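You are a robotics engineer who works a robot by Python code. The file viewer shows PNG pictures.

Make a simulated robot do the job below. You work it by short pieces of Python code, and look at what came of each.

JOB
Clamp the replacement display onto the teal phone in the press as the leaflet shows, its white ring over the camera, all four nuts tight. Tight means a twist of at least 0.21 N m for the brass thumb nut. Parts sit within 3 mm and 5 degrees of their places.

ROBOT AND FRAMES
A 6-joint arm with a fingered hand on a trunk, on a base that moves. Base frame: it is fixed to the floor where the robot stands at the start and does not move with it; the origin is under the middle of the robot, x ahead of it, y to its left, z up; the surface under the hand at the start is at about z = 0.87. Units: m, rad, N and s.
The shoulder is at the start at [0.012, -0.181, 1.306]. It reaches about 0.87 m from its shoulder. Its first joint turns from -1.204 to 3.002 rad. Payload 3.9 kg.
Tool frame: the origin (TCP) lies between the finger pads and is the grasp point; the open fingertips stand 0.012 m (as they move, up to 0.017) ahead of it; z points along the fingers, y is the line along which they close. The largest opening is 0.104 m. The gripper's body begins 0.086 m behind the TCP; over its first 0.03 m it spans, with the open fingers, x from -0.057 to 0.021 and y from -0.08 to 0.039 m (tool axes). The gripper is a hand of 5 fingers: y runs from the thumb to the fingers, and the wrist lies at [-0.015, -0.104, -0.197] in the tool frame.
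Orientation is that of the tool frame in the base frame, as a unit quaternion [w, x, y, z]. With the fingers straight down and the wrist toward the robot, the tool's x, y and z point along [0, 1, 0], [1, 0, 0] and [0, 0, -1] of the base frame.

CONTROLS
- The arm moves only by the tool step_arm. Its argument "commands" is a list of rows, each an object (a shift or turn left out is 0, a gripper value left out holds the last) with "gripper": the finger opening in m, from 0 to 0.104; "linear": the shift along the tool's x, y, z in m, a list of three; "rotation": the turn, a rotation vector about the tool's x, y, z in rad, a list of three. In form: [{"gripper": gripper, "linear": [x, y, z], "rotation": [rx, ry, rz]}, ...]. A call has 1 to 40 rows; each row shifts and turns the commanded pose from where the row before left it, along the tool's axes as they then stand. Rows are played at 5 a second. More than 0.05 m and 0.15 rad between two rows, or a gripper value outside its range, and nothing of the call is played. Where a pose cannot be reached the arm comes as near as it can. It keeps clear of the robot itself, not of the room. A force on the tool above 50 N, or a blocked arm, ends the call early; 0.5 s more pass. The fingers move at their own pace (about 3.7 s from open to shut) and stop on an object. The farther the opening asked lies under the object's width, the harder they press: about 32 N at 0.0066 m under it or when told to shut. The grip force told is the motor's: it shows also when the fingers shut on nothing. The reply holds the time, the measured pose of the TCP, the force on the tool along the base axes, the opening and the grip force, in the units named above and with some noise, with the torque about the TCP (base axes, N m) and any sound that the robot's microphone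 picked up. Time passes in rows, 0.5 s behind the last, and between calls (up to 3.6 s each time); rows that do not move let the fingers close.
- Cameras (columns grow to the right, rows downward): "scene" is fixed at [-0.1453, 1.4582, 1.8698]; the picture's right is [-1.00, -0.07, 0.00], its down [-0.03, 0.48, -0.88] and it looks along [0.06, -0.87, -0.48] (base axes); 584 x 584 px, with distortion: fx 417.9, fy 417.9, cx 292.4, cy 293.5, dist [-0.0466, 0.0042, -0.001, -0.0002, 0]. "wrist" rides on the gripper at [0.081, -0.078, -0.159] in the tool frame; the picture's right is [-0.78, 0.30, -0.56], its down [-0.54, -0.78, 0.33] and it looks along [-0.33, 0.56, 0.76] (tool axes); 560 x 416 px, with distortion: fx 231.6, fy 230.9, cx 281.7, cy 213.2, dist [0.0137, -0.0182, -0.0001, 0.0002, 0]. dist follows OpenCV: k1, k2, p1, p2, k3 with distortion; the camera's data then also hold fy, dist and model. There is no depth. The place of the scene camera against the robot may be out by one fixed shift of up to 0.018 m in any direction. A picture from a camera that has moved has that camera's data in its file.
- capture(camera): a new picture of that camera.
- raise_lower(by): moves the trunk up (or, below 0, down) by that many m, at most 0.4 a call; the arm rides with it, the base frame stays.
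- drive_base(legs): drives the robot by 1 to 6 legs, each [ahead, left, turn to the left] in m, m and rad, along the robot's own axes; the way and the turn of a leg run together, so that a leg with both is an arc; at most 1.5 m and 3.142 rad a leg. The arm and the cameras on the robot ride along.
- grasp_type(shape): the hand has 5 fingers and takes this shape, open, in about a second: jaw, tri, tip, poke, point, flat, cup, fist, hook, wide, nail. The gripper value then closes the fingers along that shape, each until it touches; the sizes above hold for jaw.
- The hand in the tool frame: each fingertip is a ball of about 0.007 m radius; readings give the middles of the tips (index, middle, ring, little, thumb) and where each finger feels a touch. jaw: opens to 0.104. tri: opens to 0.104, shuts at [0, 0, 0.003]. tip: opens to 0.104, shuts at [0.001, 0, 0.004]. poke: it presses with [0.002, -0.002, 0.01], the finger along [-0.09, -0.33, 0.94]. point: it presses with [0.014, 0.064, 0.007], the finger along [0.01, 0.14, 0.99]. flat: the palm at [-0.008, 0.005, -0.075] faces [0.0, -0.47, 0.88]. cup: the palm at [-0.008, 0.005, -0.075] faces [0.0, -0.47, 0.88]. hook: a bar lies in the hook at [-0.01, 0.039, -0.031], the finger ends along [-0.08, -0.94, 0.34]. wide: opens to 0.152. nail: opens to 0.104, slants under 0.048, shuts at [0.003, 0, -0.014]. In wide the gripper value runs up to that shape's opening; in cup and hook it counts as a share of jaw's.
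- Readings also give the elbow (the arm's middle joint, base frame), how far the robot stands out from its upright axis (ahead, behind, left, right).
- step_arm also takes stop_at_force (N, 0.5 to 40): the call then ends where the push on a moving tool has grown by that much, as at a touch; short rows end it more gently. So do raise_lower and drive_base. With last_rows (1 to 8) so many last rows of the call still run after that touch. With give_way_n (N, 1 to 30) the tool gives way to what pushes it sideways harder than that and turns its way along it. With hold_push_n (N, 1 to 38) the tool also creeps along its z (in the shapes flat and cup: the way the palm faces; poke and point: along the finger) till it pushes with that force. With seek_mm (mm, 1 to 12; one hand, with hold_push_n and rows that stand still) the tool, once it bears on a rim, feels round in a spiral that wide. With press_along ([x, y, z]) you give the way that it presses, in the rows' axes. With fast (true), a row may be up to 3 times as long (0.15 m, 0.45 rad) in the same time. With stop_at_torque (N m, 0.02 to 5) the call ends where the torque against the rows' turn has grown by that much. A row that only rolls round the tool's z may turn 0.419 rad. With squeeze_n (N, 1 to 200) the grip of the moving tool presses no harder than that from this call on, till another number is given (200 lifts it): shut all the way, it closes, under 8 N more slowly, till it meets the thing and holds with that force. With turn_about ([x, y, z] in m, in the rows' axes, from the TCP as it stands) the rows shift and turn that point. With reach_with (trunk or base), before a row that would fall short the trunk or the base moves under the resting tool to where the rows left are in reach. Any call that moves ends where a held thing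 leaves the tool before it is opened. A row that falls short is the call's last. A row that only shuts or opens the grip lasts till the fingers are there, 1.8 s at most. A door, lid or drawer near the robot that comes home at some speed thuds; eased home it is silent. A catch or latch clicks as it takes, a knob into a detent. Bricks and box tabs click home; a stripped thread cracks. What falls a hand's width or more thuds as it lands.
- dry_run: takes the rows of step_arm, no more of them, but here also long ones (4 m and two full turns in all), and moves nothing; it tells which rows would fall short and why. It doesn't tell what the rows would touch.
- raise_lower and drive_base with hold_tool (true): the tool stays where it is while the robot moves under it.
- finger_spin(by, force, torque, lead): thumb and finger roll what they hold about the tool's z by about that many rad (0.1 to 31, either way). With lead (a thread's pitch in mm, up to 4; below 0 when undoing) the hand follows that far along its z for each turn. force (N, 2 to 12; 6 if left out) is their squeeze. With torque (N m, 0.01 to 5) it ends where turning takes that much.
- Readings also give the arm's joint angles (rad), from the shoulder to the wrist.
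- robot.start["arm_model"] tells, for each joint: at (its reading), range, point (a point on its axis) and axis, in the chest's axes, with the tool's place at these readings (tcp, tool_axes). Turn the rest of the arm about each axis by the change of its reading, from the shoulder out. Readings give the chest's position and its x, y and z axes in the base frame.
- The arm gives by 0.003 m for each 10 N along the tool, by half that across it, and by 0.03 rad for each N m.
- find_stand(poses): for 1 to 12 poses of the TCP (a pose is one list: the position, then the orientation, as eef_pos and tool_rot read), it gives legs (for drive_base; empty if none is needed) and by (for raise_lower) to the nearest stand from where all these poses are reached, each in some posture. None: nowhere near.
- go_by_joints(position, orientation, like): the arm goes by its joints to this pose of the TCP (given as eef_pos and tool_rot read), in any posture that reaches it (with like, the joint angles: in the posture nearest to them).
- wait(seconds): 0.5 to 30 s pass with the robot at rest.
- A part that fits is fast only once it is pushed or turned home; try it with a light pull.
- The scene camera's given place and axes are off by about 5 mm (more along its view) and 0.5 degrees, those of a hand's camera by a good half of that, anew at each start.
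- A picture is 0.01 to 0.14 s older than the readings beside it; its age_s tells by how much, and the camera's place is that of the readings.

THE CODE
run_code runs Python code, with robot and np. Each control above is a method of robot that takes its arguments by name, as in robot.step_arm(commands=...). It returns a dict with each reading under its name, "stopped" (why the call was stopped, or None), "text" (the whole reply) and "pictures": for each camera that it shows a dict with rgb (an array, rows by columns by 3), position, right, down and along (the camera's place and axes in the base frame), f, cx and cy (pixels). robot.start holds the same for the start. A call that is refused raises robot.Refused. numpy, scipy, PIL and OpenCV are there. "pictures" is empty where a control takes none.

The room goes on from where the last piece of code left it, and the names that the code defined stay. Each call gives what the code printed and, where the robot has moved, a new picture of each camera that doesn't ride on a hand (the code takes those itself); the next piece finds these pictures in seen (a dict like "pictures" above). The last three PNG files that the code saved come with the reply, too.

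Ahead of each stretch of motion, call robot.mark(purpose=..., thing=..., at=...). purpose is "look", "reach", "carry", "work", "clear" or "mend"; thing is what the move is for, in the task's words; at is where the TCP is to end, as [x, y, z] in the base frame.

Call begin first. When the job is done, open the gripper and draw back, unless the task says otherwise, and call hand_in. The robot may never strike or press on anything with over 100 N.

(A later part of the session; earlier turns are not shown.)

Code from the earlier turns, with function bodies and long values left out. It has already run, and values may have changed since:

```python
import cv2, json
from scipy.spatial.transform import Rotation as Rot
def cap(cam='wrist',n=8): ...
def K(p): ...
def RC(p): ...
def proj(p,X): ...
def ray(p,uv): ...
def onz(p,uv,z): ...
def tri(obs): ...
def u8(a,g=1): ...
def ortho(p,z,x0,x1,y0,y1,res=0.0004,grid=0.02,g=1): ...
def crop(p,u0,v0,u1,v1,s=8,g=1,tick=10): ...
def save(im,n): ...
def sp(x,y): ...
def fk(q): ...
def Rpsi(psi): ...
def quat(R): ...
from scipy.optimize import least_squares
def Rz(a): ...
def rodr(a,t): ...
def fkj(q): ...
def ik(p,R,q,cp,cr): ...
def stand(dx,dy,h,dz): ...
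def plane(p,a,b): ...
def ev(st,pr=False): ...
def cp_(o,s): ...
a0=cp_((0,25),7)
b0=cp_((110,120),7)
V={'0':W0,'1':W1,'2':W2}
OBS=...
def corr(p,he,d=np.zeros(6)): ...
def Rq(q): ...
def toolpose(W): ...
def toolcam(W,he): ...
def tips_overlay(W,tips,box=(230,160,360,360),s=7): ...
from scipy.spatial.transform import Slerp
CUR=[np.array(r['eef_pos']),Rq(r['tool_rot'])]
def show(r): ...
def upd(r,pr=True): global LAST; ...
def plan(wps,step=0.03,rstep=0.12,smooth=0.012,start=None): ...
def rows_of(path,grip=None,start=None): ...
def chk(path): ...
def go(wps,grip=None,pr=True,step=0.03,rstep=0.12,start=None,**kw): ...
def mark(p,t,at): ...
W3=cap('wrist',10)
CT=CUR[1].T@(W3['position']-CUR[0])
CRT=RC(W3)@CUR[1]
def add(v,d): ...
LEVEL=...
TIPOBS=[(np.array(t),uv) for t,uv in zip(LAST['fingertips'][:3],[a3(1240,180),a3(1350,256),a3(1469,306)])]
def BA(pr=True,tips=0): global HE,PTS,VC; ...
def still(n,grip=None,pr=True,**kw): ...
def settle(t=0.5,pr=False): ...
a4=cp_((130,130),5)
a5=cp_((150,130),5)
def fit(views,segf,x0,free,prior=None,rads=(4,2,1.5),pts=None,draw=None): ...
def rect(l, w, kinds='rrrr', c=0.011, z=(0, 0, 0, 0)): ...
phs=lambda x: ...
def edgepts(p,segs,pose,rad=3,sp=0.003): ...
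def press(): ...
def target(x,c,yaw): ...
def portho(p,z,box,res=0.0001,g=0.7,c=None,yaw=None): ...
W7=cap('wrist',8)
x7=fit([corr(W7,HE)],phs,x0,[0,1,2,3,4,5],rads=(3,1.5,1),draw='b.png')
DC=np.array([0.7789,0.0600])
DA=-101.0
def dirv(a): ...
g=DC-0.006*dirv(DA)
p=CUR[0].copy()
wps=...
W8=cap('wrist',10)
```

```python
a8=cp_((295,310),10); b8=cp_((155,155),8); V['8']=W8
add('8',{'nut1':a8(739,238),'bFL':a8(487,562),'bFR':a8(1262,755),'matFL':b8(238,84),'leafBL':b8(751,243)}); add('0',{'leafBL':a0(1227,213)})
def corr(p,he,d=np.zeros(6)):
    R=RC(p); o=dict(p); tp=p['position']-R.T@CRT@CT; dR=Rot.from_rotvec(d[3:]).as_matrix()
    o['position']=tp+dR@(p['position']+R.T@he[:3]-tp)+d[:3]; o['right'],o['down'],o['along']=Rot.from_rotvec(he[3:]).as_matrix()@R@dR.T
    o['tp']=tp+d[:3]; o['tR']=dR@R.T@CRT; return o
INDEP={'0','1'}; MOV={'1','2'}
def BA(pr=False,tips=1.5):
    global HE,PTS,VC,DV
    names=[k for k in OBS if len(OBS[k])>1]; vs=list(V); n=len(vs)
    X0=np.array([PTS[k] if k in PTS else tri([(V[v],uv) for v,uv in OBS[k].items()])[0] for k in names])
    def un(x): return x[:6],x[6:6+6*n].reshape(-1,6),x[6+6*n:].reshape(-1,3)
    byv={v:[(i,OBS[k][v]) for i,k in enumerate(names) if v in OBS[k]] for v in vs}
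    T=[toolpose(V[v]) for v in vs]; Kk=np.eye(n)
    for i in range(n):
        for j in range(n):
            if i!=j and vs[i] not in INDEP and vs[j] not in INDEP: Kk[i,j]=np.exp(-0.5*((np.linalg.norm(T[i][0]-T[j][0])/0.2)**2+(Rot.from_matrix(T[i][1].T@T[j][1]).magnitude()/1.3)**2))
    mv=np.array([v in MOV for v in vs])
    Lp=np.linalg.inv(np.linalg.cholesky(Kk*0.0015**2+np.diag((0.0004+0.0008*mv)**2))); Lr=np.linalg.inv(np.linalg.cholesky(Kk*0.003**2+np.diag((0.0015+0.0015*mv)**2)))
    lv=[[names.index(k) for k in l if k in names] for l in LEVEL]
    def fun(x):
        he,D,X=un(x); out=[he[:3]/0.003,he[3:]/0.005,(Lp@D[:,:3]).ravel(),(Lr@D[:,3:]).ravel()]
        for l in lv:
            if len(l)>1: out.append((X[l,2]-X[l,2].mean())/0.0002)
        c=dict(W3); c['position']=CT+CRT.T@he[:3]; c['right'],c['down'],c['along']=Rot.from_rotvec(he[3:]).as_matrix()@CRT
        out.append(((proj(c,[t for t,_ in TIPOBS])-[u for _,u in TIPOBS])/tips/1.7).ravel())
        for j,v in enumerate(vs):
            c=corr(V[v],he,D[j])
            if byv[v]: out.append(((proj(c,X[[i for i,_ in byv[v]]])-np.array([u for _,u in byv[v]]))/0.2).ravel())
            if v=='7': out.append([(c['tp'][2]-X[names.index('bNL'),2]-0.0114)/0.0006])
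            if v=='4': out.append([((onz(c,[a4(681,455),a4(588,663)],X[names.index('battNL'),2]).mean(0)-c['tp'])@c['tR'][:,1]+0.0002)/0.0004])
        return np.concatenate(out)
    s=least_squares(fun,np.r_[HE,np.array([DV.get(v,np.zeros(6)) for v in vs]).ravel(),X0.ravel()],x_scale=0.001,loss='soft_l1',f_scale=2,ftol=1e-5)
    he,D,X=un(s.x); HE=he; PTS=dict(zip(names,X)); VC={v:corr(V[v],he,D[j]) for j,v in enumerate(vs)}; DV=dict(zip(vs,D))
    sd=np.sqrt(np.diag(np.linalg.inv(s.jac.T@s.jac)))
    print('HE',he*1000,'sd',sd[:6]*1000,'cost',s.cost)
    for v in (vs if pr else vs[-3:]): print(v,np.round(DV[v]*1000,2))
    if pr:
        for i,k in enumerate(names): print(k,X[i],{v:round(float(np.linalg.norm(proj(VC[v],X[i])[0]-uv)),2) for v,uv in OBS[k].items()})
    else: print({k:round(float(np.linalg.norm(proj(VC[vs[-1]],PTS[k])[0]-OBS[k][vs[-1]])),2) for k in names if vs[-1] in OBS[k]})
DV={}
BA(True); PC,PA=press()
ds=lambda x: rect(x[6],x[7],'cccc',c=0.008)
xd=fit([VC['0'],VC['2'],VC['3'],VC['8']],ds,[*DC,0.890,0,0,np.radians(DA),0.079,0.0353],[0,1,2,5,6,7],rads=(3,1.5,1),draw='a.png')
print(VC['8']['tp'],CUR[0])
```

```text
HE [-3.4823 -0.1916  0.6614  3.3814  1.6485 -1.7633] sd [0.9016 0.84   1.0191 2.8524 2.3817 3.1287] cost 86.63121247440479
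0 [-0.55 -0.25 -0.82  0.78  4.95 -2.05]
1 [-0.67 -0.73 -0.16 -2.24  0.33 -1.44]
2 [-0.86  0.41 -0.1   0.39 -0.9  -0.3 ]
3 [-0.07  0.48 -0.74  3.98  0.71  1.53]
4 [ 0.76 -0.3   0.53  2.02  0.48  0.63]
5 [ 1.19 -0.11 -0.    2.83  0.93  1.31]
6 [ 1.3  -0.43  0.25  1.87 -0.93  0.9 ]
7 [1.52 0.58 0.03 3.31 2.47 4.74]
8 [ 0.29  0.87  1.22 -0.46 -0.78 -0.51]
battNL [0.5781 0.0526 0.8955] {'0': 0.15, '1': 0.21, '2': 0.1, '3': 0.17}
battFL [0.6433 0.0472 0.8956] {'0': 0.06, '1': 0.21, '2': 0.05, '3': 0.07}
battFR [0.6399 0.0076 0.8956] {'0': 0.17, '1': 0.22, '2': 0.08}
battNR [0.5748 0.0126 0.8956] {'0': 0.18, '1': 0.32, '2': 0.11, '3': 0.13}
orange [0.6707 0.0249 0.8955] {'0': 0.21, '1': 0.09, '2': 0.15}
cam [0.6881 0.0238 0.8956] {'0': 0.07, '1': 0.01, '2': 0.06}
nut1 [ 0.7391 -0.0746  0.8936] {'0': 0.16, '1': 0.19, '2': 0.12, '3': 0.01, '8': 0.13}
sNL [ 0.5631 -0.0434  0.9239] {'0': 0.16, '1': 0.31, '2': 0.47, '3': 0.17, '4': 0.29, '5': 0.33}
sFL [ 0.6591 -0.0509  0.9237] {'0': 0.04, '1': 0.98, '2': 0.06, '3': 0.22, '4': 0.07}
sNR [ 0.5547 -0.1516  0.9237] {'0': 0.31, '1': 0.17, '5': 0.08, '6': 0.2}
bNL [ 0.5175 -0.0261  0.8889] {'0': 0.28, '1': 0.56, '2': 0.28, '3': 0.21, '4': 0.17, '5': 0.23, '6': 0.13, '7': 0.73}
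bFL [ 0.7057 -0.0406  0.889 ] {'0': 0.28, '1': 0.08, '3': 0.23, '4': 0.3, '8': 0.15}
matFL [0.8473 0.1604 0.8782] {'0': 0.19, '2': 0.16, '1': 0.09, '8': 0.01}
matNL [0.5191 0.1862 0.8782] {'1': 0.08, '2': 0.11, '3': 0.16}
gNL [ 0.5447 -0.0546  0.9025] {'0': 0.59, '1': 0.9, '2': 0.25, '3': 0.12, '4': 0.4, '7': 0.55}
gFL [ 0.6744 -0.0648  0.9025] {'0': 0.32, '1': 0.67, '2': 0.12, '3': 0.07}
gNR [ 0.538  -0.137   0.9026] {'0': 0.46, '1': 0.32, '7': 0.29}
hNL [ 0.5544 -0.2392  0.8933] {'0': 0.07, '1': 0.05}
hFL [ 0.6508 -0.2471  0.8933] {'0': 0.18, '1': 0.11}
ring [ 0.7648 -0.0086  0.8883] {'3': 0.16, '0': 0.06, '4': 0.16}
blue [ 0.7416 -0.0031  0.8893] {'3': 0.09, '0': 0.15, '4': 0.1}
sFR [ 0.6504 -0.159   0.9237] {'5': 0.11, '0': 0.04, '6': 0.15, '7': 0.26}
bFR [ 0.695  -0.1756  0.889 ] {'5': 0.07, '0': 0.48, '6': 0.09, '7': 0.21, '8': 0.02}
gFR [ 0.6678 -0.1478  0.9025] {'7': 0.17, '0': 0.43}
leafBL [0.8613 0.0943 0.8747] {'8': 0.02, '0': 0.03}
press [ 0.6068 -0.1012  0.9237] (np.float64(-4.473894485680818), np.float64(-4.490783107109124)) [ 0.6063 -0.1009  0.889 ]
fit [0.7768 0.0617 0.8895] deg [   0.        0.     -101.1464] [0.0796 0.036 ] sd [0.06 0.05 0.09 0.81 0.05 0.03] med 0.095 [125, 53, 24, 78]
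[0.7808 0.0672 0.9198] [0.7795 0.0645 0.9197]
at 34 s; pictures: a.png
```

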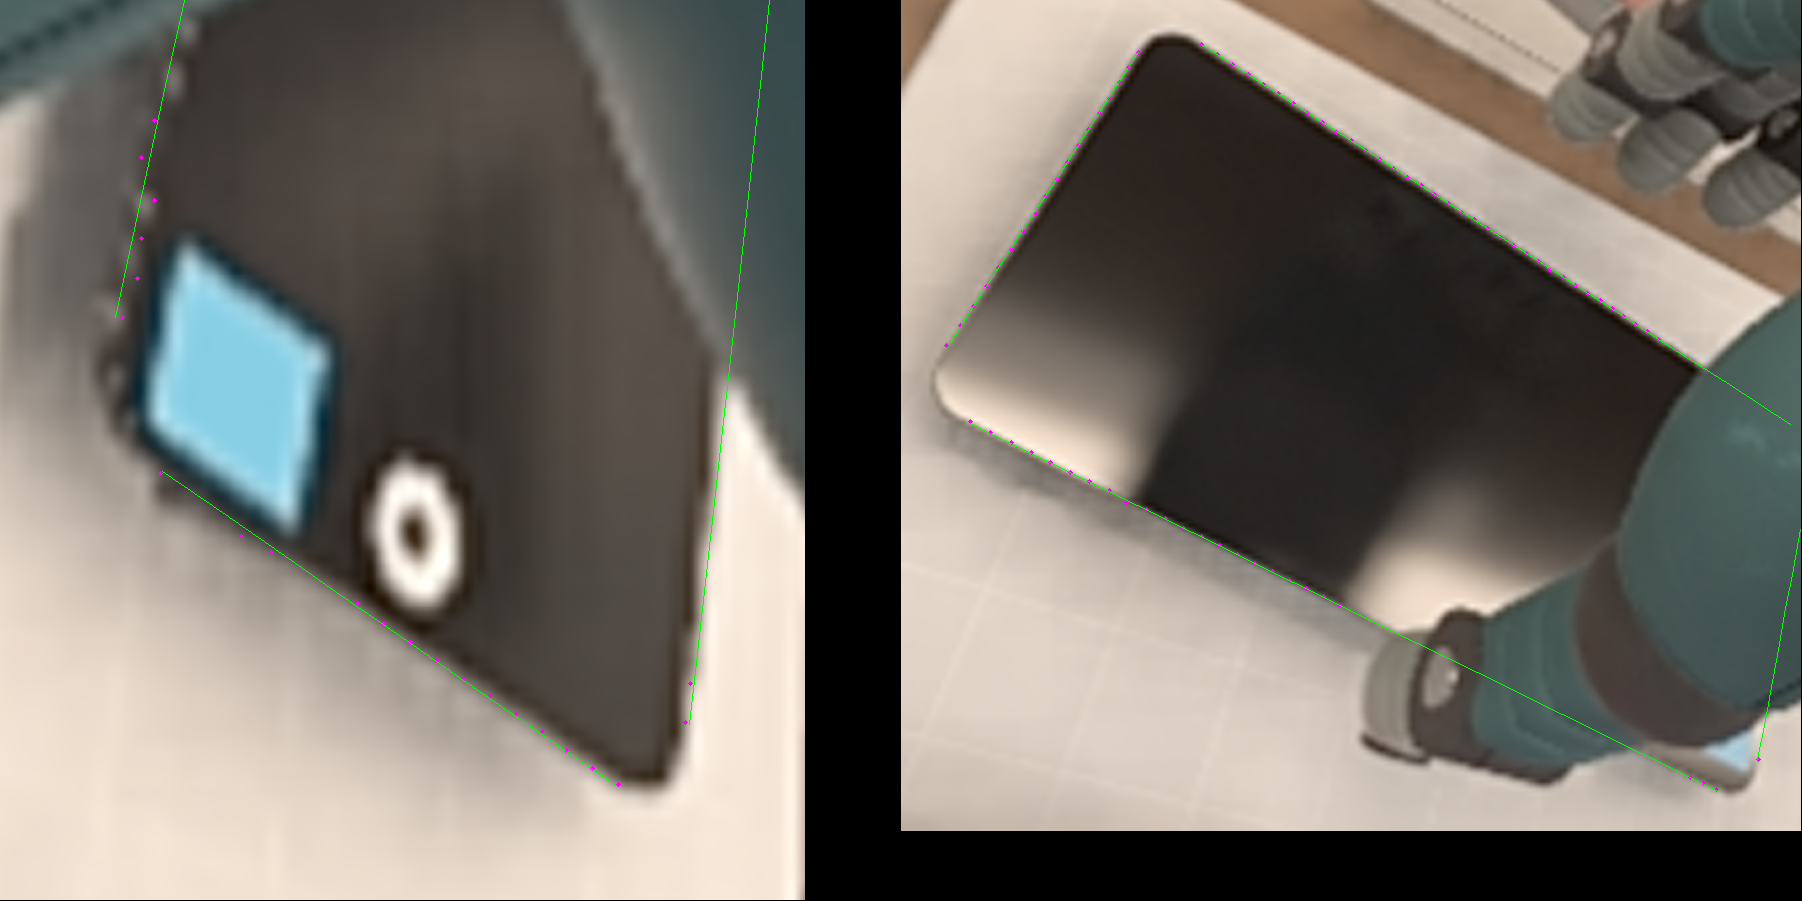

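```python
for v,p in {'0':(0.4769,-0.1777,1.1061),'3':(0.5994,0.0257,0.9358),'4':(0.6001,0.0294,0.8973),'5':(0.5909,-0.1005,0.922),'6':(0.591,-0.0989,0.9084),'7':(0.5905,-0.099,0.902),'8':(0.7795,0.0645,0.9197)}.items():
    tp,R=toolpose(V[v]); print(v,(tp-p)*1000,R[:,2],round(np.degrees(np.arctan2(R[1,1],R[0,1])),2),'| BA',(VC[v]['tp']-p)*1000,VC[v]['tR'][:,2])
w=cap('wrist',4); print(w['position'],W8['position'],w['along'],W8['along'],cv2.phaseCorrelate(W8['rgb'][130:400,100:240,1],w['rgb'][130:400,100:240,1])[0])
```

```text
0 [0.8618 0.5546 0.1882] [ 0.002  0.005 -1.   ] 0.11 | BA [ 0.3095  0.3077 -0.629 ] [-0.003   0.0058 -1.    ]
3 [ 0.  0. -0.] [-0.004   0.0002 -1.    ] 85.07 | BA [-0.0735  0.4845 -0.7396] [-0.0047  0.0041 -1.    ]
4 [-0.1563  0.7916 -1.862 ] [ 0.0028  0.0009 -1.    ] 85.59 | BA [ 0.6058  0.4964 -1.3287] [ 0.0023  0.0029 -1.    ]
5 [-0.9391  0.1361 -1.2512] [-0.005   0.0034 -1.    ] 85.61 | BA [ 0.2554  0.0239 -1.254 ] [-0.0059  0.0062 -1.    ]
6 [-0.8774  0.4463 -0.3835] [-0.009   0.0034 -1.    ] 86.08 | BA [ 0.4252  0.0177 -0.13  ] [-0.0081  0.0053 -1.    ]
7 [-0.0413 -0.7153 -1.7712] [ 0.0009  0.0083 -1.    ] 86.52 | BA [ 1.4737 -0.1342 -1.7364] [-0.0016  0.0117 -0.9999]
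8 [ 1.0026  1.8456 -1.1322] [ 0.0017  0.0008 -1.    ] -10.89 | BA [1.2895 2.7128 0.0838] [ 0.0025  0.0003 -1.    ]
[0.7184 0.1603 1.0791] [0.7184 0.1603 1.0791] [ 0.4813 -0.435  -0.761 ] [ 0.4813 -0.435  -0.761 ] (0.014214828788780665, 0.002637463744690649)
at 34 s; pictures: none, as the robot has not moved
```

```python
DC=xd[:2].copy(); DA=np.degrees(xd[5]); g=DC-0.007*dirv(DA)+0.0005*dirv(DA+90)
def vstart(v): return [VC[v]['tp'].copy(),VC[v]['tR'].copy()]
Rg=Rpsi(DA+90.5)@Rot.from_rotvec([0,np.radians(3),0]).as_matrix()
mark('reach','replacement display',[*g,0.8915])
r=go([((*g,0.908),Rg,0.007),((*g,0.8915),None,0.005)],grip=0.079,start=vstart('8'),stop_at_force=4)
W9=cap('wrist',8); c=corr(W9,HE,DV['8'])
x9=fit([c],ds,xd,[0,1,2,5],rads=(3,1.5,1),draw='a.png'); print('display in tool',c['tR'].T@(x9[:3]-c['tp']),c['tp'])
save(crop(W9,150,150,400,380,s=6),'b.png')
```

```text
stopped None t 36.3 pos [0.7774, 0.0649, 0.8932] psi -10.95 z [ 0.0002  0.0469 -0.9989] F [-0.7, 0.4, 0.1] T [0.0, 0.0, -0.01] w 0.0783 0.1
    fingertips: [[0.0061, 0.0469, 0.0036], [-0.0108, 0.0461, 0.0036], [-0.0281, 0.0472, -0.0003], [-0.0426, 0.0483, -0.0136], [-0.0006, -0.0472, 0.0033]]
    joint angles: [0.761, -0.223, 0.0, 0.826, -0.546, -1.066, 0.75]
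    joints allow a turn about the tool's z of: [0.524, -1.396]
    err mm [-1.2298 -3.6057  1.7   ] rot mrad [-4.5544  9.7057 -5.2696]
fit [0.7786 0.062  0.8905] deg [   0.        0.     -100.9617] [0.0796 0.036 ] sd [0.09 0.05 0.14 1.26] med 0.068 [81]
display in tool [-0.006  -0.0002  0.0025] [0.78   0.0677 0.8934]
at 36 s; pictures: scene, a.png, b.png
```

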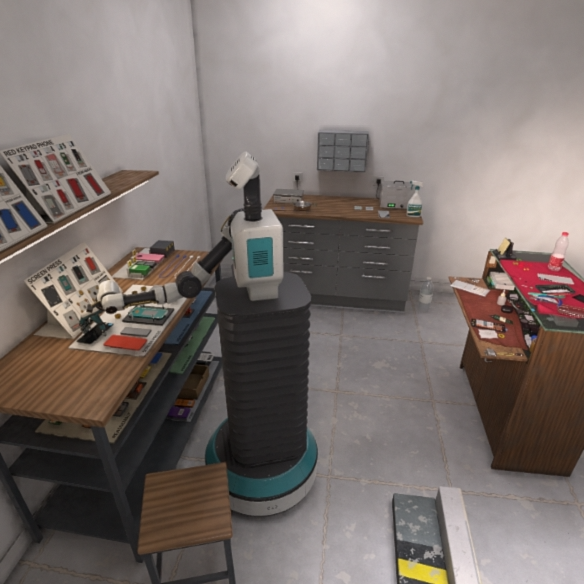

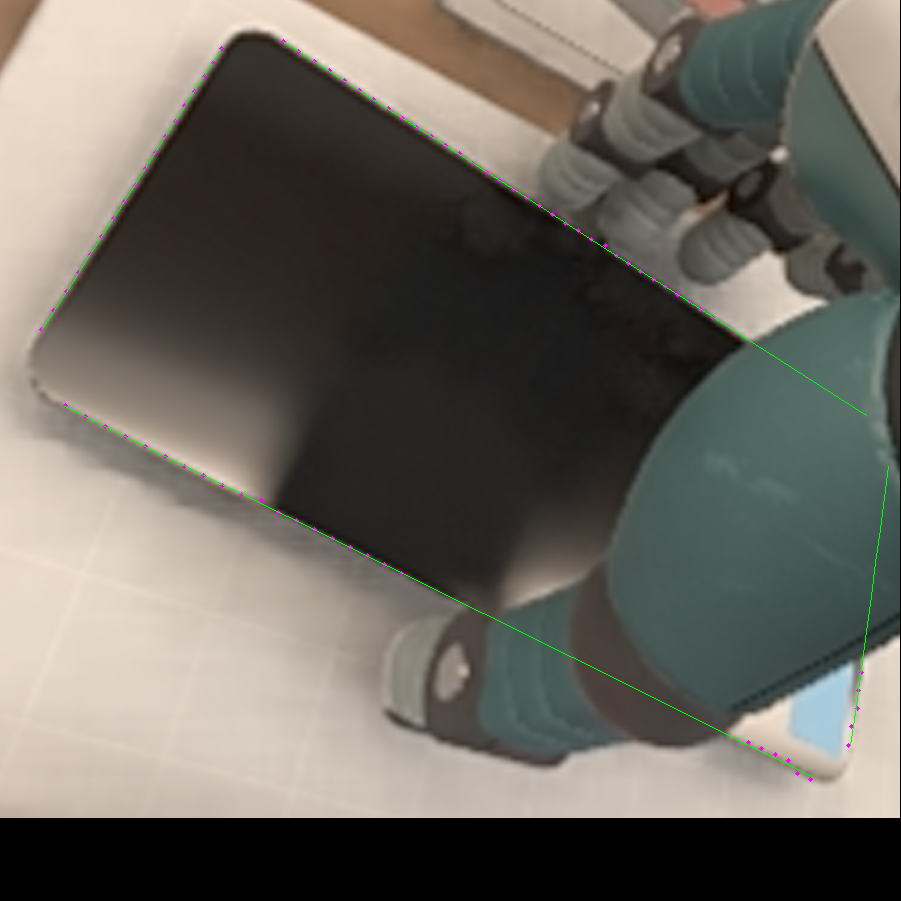

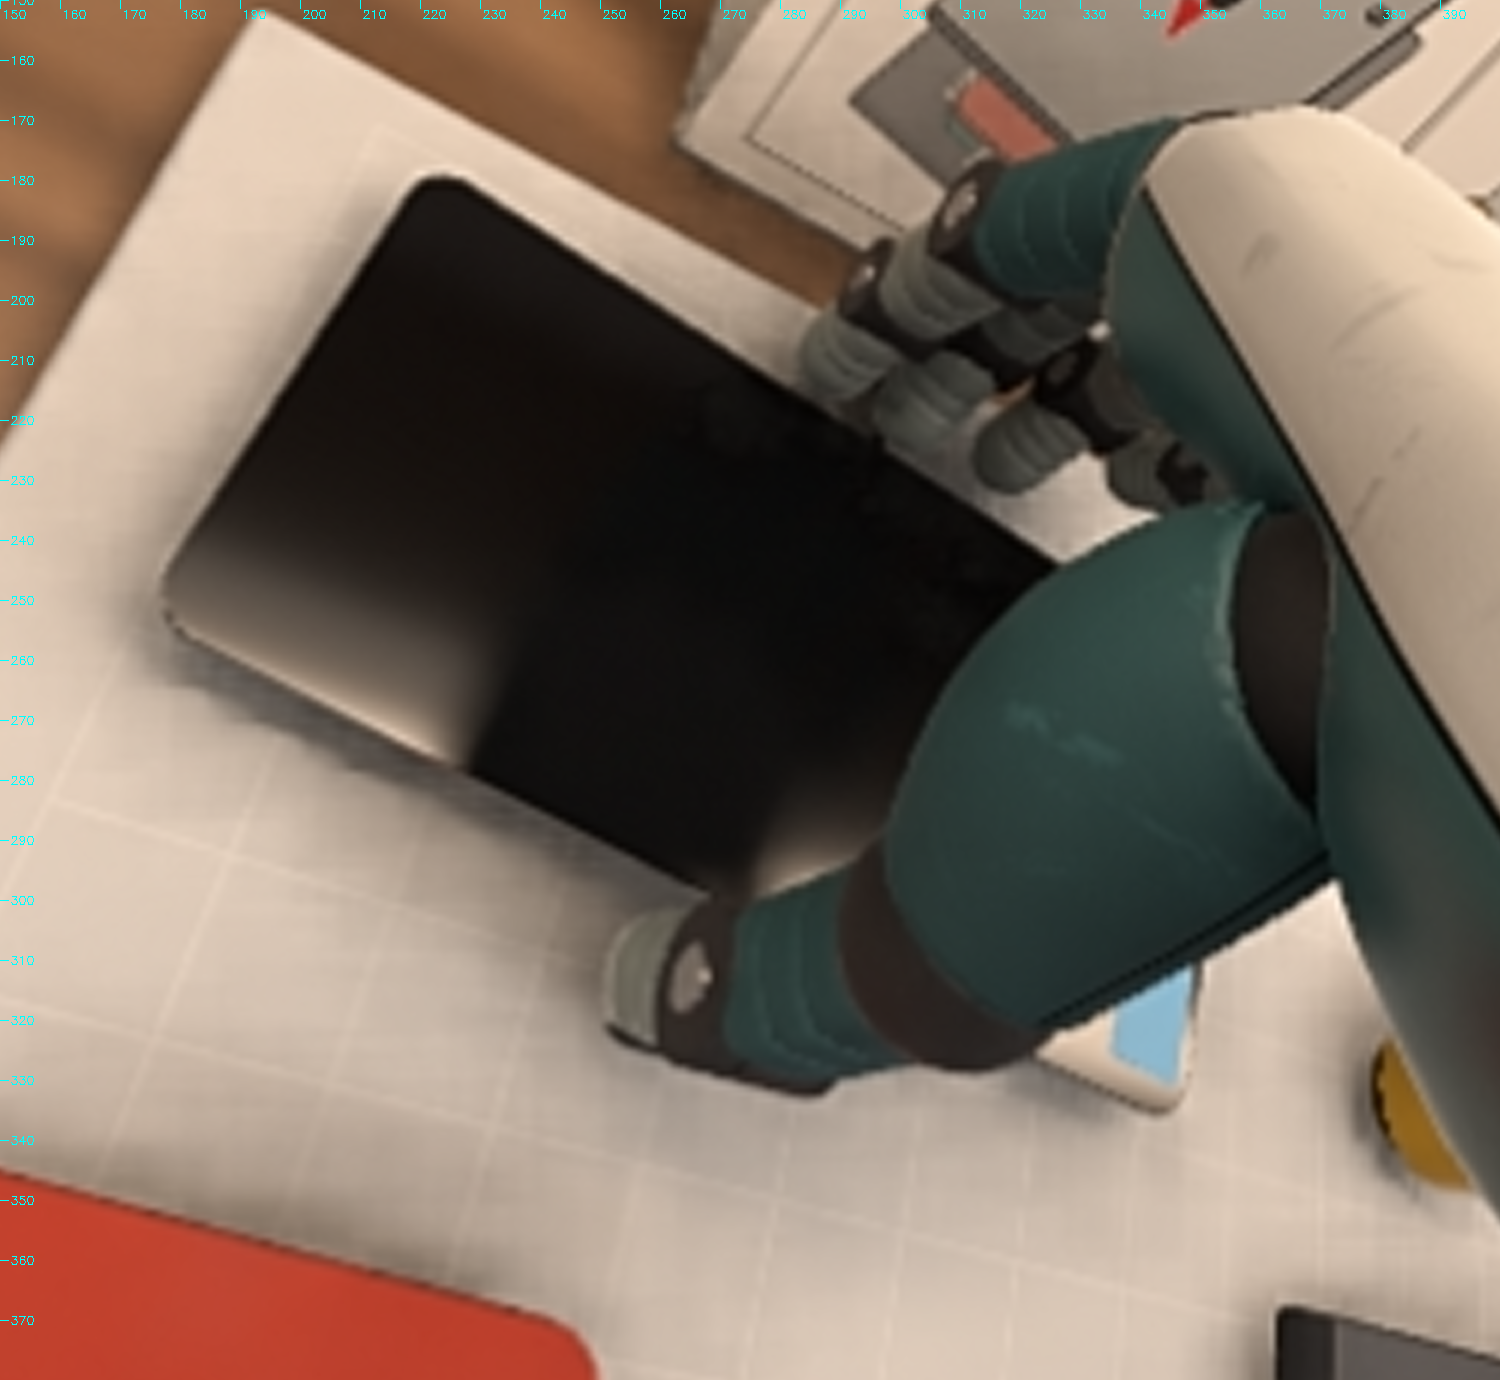

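```python
r=upd(robot.step_arm(commands=[{'linear':[0,0,0.001],'gripper':0.058},{'gripper':0.058},{},{},{},{}],squeeze_n=12))
W10=cap('wrist',8); c=corr(W10,HE,DV['8'])
x10=fit([c],ds,x9,[0,1,2,3,4,5],rads=(3,1.5,1)); print('display in tool',c['tR'].T@(x10[:3]-c['tp']),c['tp'])
save(crop(W10,150,150,400,380,s=6),'b.png')
```

```text
stopped None t 37.6 pos [0.7772, 0.0656, 0.8923] psi -10.95 z [ 0.0002  0.0469 -0.9989] F [0.4, -0.4, 0.1] T [0.02, -0.01, 0.01] w 0.0664 11.8
    mean force: [-0.34, 0.09, 0.45]
    fingertips: [[0.0055, 0.0393, 0.0042], [-0.01, 0.0404, 0.0033], [-0.0279, 0.0395, 0.0004], [-0.0437, 0.0354, -0.012], [-0.0003, -0.0417, 0.0034]]
    touch: [[0.0063, 0.035, 0.0045], [-0.0109, 0.0356, 0.0031], [-0.0284, 0.034, 0.0016], -, [0.0007, -0.0366, 0.0032]]
    joint angles: [0.759, -0.223, 0.0, 0.829, -0.546, -1.068, 0.749]
    joints allow a turn about the tool's z of: [0.524, -1.396]
fit [0.7764 0.0607 0.8898] deg [  -0.1588    0.1204 -101.8684] [0.0796 0.036 ] sd [0.13 0.06 0.3  2.01 8.71 1.75] med 0.078 [75]
display in tool [-0.0057 -0.0009  0.0021] [0.7783 0.0661 0.8921]
at 38 s; pictures: scene, b.png
```

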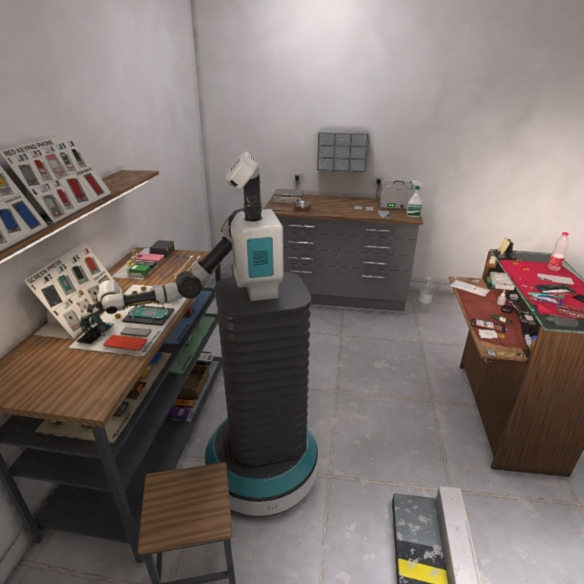

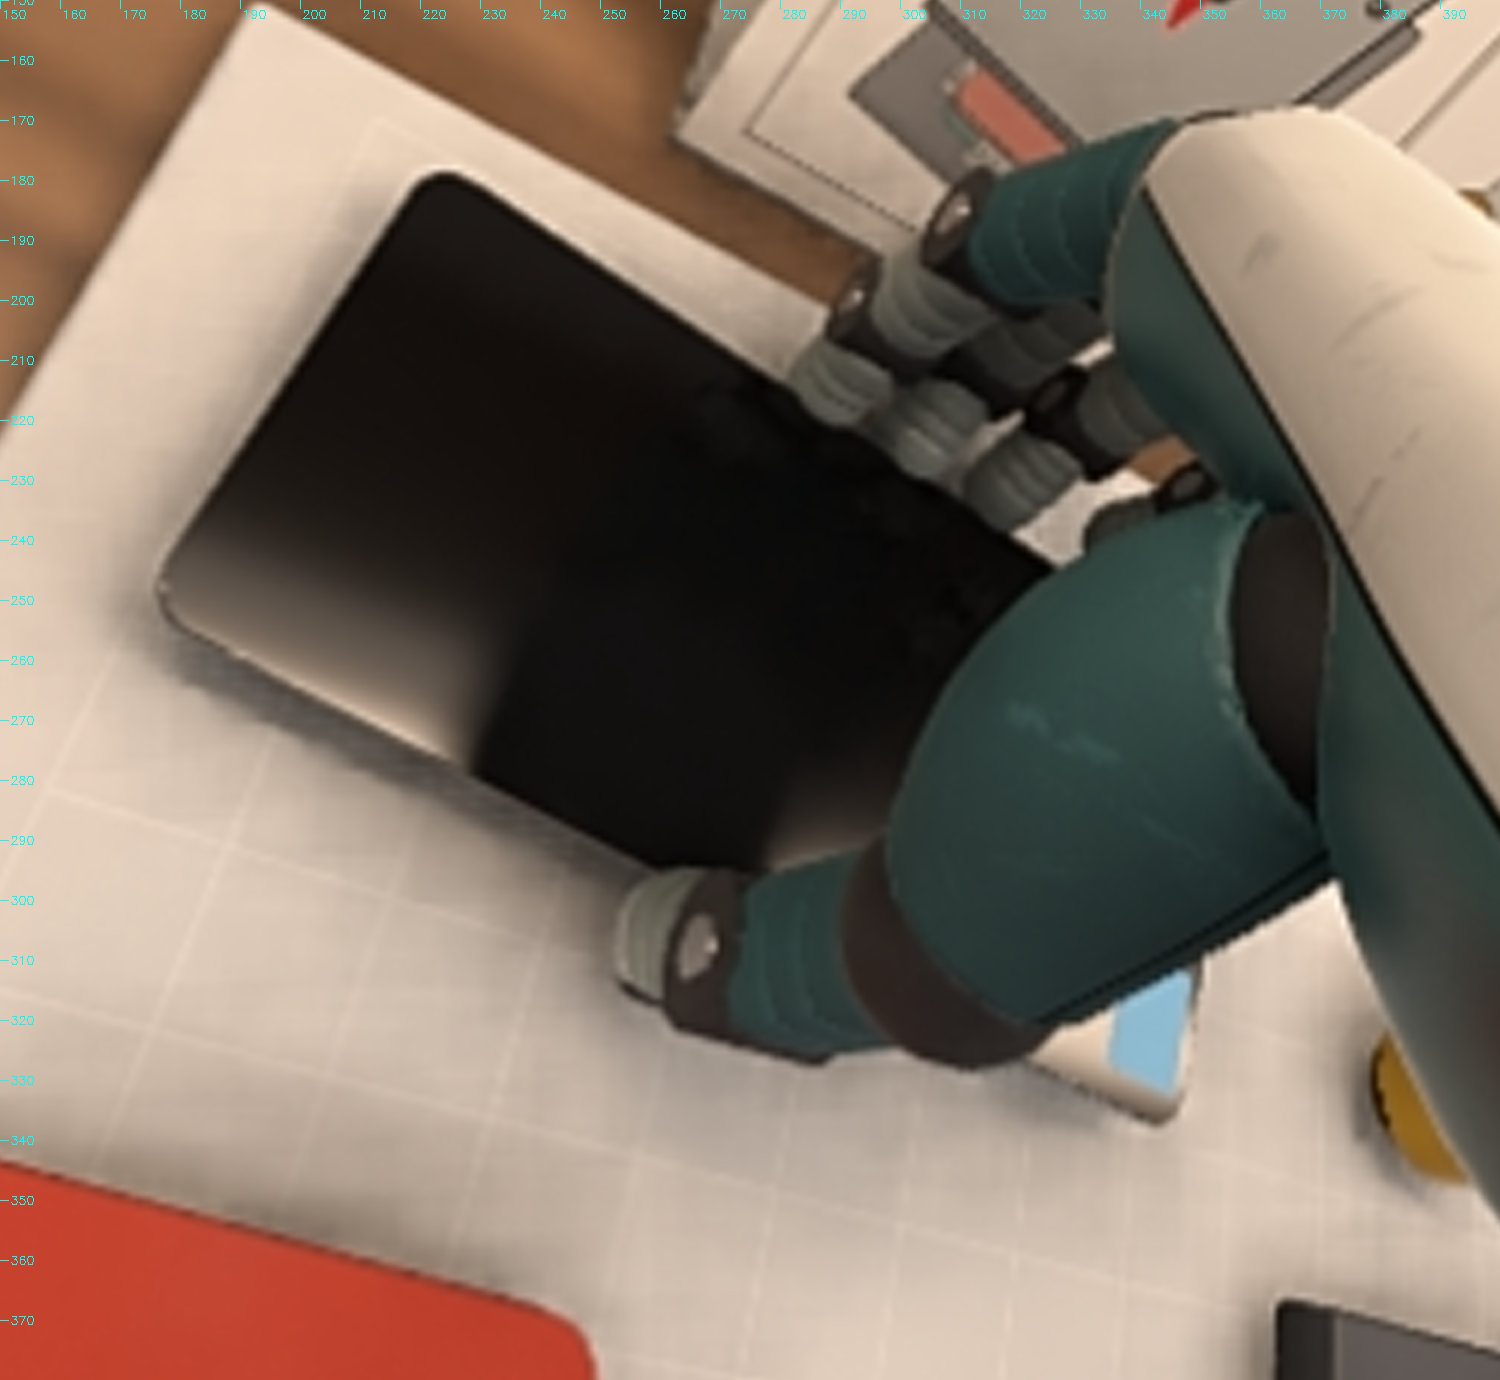

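```python
def objrel(x,c): return c['tR'].T@(x[:3]-c['tp']), c['tR'].T@Rot.from_rotvec(x[3:6]).as_matrix()
def tool_for(rel,pos,yaw):
    R=Rz(np.radians(yaw))@rel[1].T; return np.array(pos)-R@rel[0],R
def objworld(rel,c,x): 
    y=x.copy(); y[:3]=c['tp']+c['tR']@rel[0]; y[3:6]=Rot.from_matrix(c['tR']@rel[1]).as_rotvec(); return y
rel=objrel(x10,c); pT,RT=tool_for(rel,(0.6063,-0.1012,0.916),-4.48); print(pT)
p=CUR[0].copy(); R0=CUR[1].copy()
def mix(R0,R1,t): return Slerp([0,1],Rot.from_matrix([R0,R1]))(t).as_matrix()
mark('carry','replacement display',[pT[0],pT[1],0.905])
r=go([(p+[0,0,0.012],None,0.008),(p+[-0.004,-0.003,0.04],None,0.018),(p+[-0.025,-0.02,0.064],mix(R0,RT,0.1),0.025),((pT[0]+0.012,pT[1]+0.012,0.956),mix(R0,RT,0.95),0.025),((pT[0],pT[1],0.943),RT,0.015),(pT,RT,0.012)],rstep=0.11)
settle(0.5,True)
W11=cap('wrist',10); save(crop(W11,150,130,400,416,s=5),'a.png')
c=corr(W11,HE); x11=fit([c],ds,objworld(rel,c,xd),[0,1,2,3,4,5],rads=(2,1.5,1),draw='b.png'); print(objrel(x11,c)[0])
```

```text
[ 0.6007 -0.1     0.9184]
stopped None t 42.6 pos [0.601, -0.0997, 0.9186] psi 86.56 z [-0.048  -0.0006 -0.9988] F [-0.7, -1.6, -0.3] T [0.03, 0.01, 0.0] w 0.0668 12.3
    fingertips: [[0.0055, 0.0393, 0.0042], [-0.0111, 0.0394, 0.0034], [-0.0273, 0.0401, -0.0004], [-0.0437, 0.0354, -0.012], [-0.0003, -0.0417, 0.0034]]
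    touch: [[0.0055, 0.0342, 0.0038], [-0.0105, 0.0345, 0.0039], [-0.0267, 0.0344, 0.0009], -, [0.0003, -0.0374, 0.0029]]
    joint angles: [0.319, 0.415, 0.0, 1.77, 1.049, -1.751, -0.902]
    joints allow a turn about the tool's z of: [1.92, -0.349]
    err mm [0.272  0.2656 0.2278] rot mrad [ 0.2922  0.1512 -0.0981]
stopped None t 43.1 pos [0.6009, -0.0997, 0.9188] psi 86.56 z [-0.044  -0.0007 -0.999 ] F [0.9, -1.1, -0.2] T [-0.02, -0.02, -0.01] w 0.0668 12.2
    mean force: [0.11, -0.47, -0.51]
    fingertips: [[0.0055, 0.0393, 0.0042], [-0.0111, 0.0394, 0.0034], [-0.0273, 0.0401, -0.0004], [-0.0437, 0.0354, -0.012], [-0.0003, -0.0417, 0.0034]]
    touch: [[0.0051, 0.0351, 0.0034], [-0.0094, 0.0343, 0.0044], [-0.0275, 0.0341, 0.0008], -, [0.0, -0.0364, 0.0031]]
    joint angles: [0.319, 0.415, 0.0, 1.77, 1.049, -1.751, -0.902]
fit [ 0.606  -0.1012  0.9147] deg [ 0.1259  0.6665 -4.2726] [0.0796 0.036 ] sd [0.08 0.13 0.27 5.23 4.94 1.82] med 0.103 [71]
[-0.0059 -0.0009  0.0023]
at 43 s; pictures: scene, a.png, b.png
```

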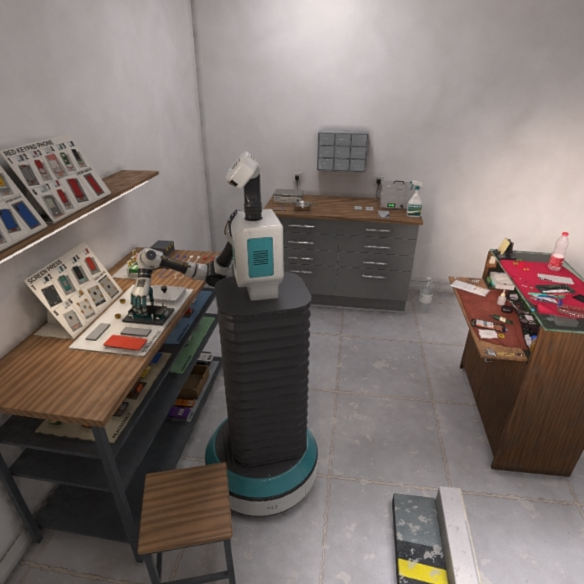

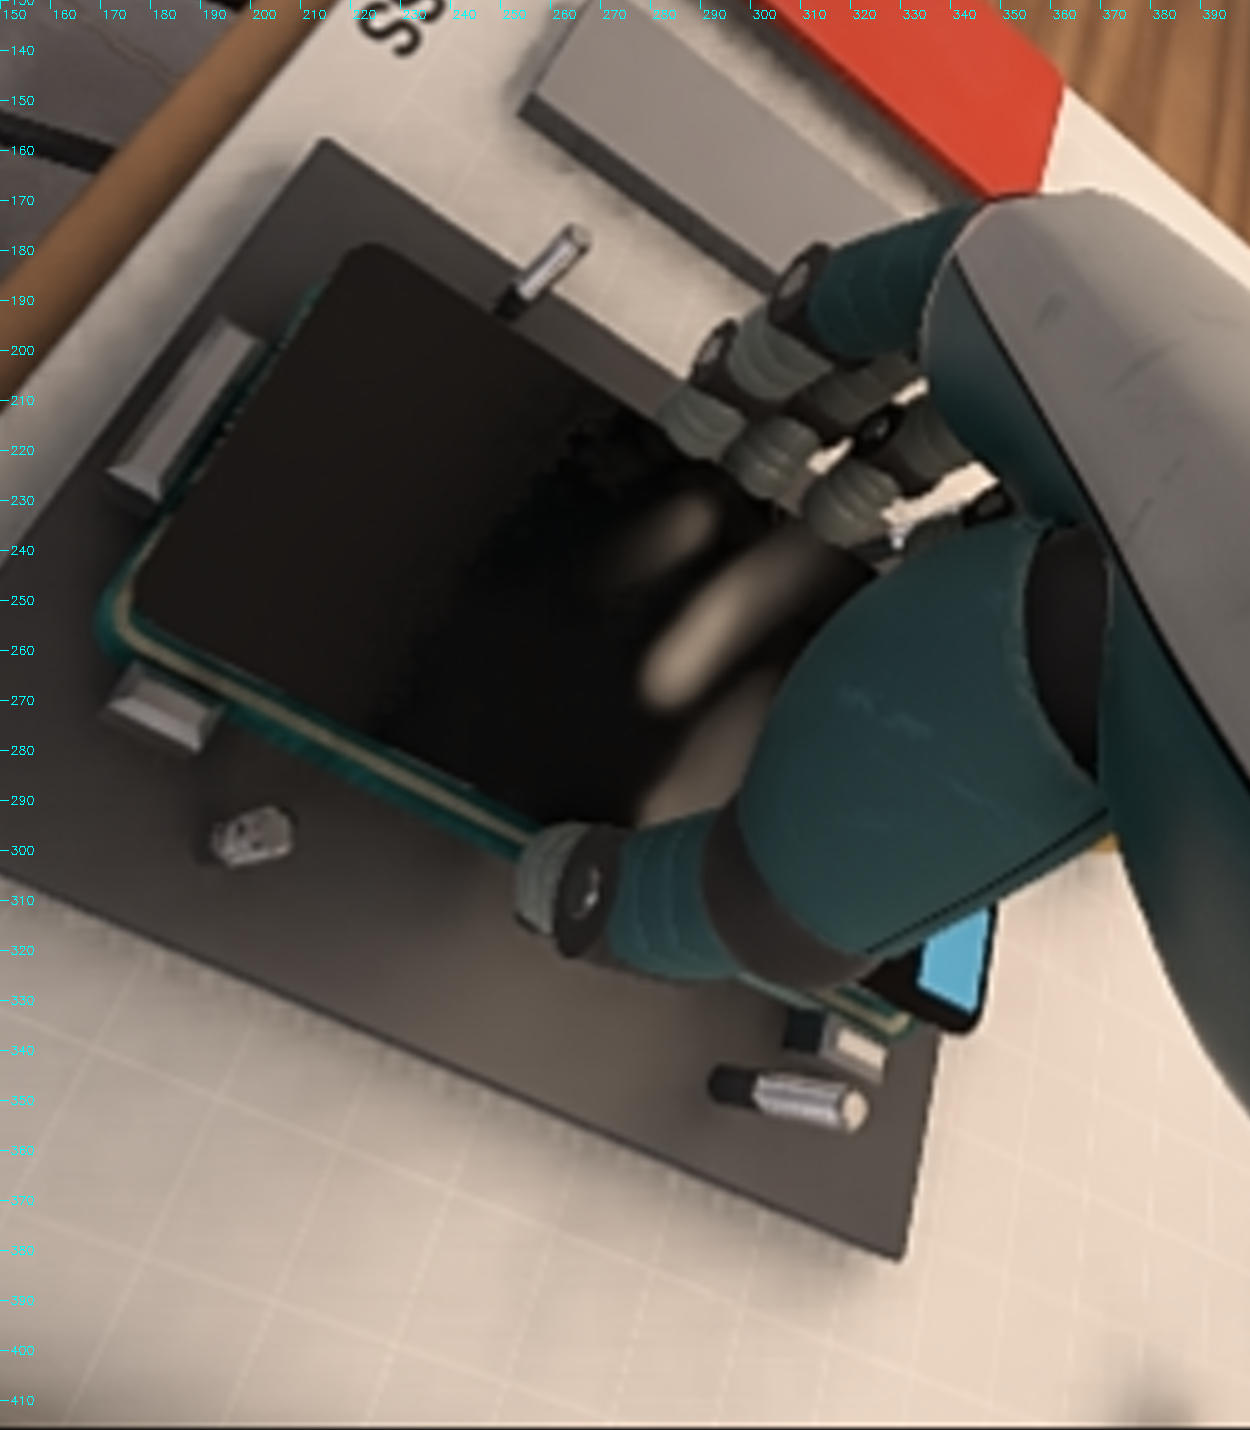

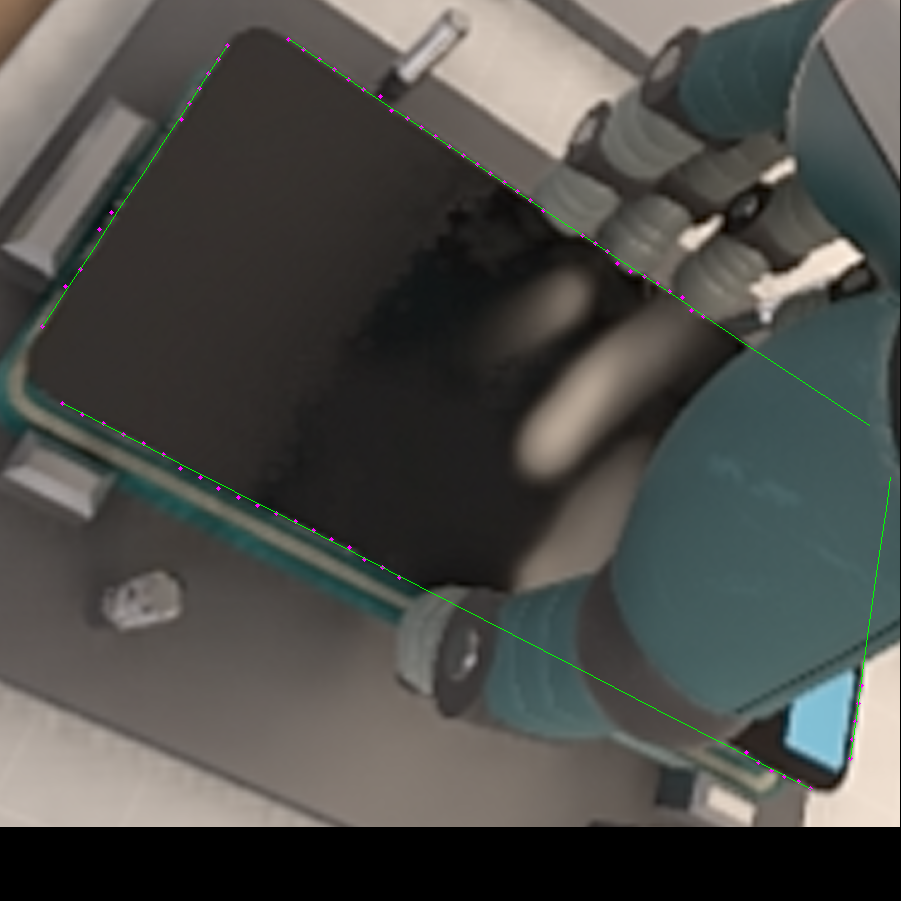

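```python
V['11']=W11
add('11',{'bNL':a5(325,135),'sFR':a5(852,1111),'bFR':a5(903,1263),'gFR':a5(860,1048),'sNL':a5(578,237),'gNR':a5(169,695)})
BA(); PC,PA=press()
c=VC['11']; x11=fit([c],ds,objworld(rel,c,xd),[0,1,2,3,4,5],rads=(2,1.5,1))
x7=fit([VC['7']],phs,x7,[0,1,2,3,4,5],rads=(2,1))
print('phone camera in W8',[onz(VC['8'],a8(985,941),z)[0] for z in (0.8965,0.8975)], PC[:2]+0.0719*dirv(PA))
print(c['tp'],CUR[0])
```

```text
HE [-3.4705 -0.226   0.7055  3.5668  1.4246 -1.6328] sd [0.9003 0.8384 1.0158 2.8324 2.3671 3.1079] cost 92.39824158829397
7 [1.53 0.55 0.13 3.19 2.57 3.69]
8 [ 0.33  0.86  1.28 -0.41 -1.02 -0.47]
11 [ 1.42 -0.03 -0.26  2.42  1.02  4.07]
{'sNL': 0.2, 'bNL': 0.13, 'gNR': 0.2, 'sFR': 0.26, 'bFR': 0.13, 'gFR': 0.16}
press [ 0.6069 -0.1013  0.9236] (np.float64(-4.492913882020535), np.float64(-4.457704985576285)) [ 0.6063 -0.101   0.8891]
fit [ 0.6074 -0.1012  0.9145] deg [ 0.2315  0.7506 -4.0215] [0.0796 0.036 ] sd [0.08 0.13 0.27 5.26 4.93 1.83] med 0.104 [71]
fit [ 0.6078 -0.1007  0.8977] deg [ 0.4232  1.6723 -4.4013] [0.0786 0.0351] sd [0.11 0.14 0.31 5.03 4.12 1.55] med 0.035 [72]
phone camera in W8 [array([ 0.6782, -0.1066,  0.8965]), array([ 0.6784, -0.1051,  0.8975])] [ 0.6786 -0.1069]
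[ 0.6017 -0.1     0.917 ] [ 0.6009 -0.0997  0.9188]
at 43 s; pictures: none, as the robot has not moved
```

```python
rel=objrel(x11,c); pT,RT=tool_for(rel,(0.6067,-0.1010,0.900),-4.45); print(pT)
mark('carry','replacement display',pT)
r=go([(pT+[0,0,0.008],RT,0.003),(pT,None,0.0016)],start=vstart('11'),stop_at_force=4)
settle(0.5,True)
W12=cap('wrist',8); save(crop(W12,150,130,400,416,s=5),'a.png')
c=corr(W12,HE,DV['11']); x12=fit([c],ds,objworld(rel,c,xd),[0,1,2,3,4,5],rads=(2,1.5,1)); print(objrel(x12,c)[0],c['tp'])
```

```text
[ 0.6009 -0.0998  0.9025]
stopped stopped in row 9: the force on the tool changed by as much as was asked; the commanded pose now lies on the row's line, as far along as the tool got t 45.5 pos [0.6015, -0.0998, 0.9068] psi 85.99 z [-0.0342 -0.0048 -0.9994] F [-0.1, 1.1, 2.2] T [0.06, -0.03, 0.01] w 0.0669 11.4
    fingertips: [[0.0055, 0.0393, 0.0042], [-0.0111, 0.0394, 0.0034], [-0.0273, 0.0401, -0.0004], [-0.0437, 0.0354, -0.012], [-0.0003, -0.0417, 0.0034]]
    touch: [[0.0052, 0.0353, 0.0051], [-0.0103, 0.0354, 0.0045], [-0.0272, 0.0357, 0.0007], -, [0.0007, -0.0371, 0.0037]]
    joint angles: [0.3, 0.403, 0.0, 1.761, 1.021, -1.724, -0.923]
    joints allow a turn about the tool's z of: [1.571, -0.349]
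    stopped in row 9: the force on the tool changed by as much as was asked; the commanded pose now lies on the row's line, as far along as the tool got
    err mm [ 0.6129 -0.0243  4.2991] rot mrad [-6.4516 -1.7065 -5.9975]
stopped None t 46.0 pos [0.6013, -0.0999, 0.9067] psi 85.99 z [-0.0342 -0.0048 -0.9994] F [0.2, 1.2, 1.0] T [0.07, 0.0, 0.03] w 0.0669 12.2
    mean force: [0.17, 1.49, 0.89]
    fingertips: [[0.0055, 0.0393, 0.0042], [-0.0111, 0.0394, 0.0034], [-0.0273, 0.0401, -0.0004], [-0.0437, 0.0354, -0.012], [-0.0003, -0.0417, 0.0034]]
    touch: [[0.0054, 0.0354, 0.0044], [-0.0101, 0.0351, 0.0048], [-0.0267, 0.0354, 0.0011], -, [0.0, -0.0372, 0.0028]]
    joint angles: [0.298, 0.403, 0.0, 1.763, 1.021, -1.723, -0.923]
fit [ 0.6061 -0.1005  0.9025] deg [ 0.9814  0.6709 -4.1919] [0.0796 0.036 ] sd [0.07 0.12 0.28 5.69 4.99 1.7 ] med 0.097 [75]
[-0.0058 -0.0007  0.0031] [ 0.6006 -0.0994  0.9058]
at 46 s; pictures: scene, a.png
```

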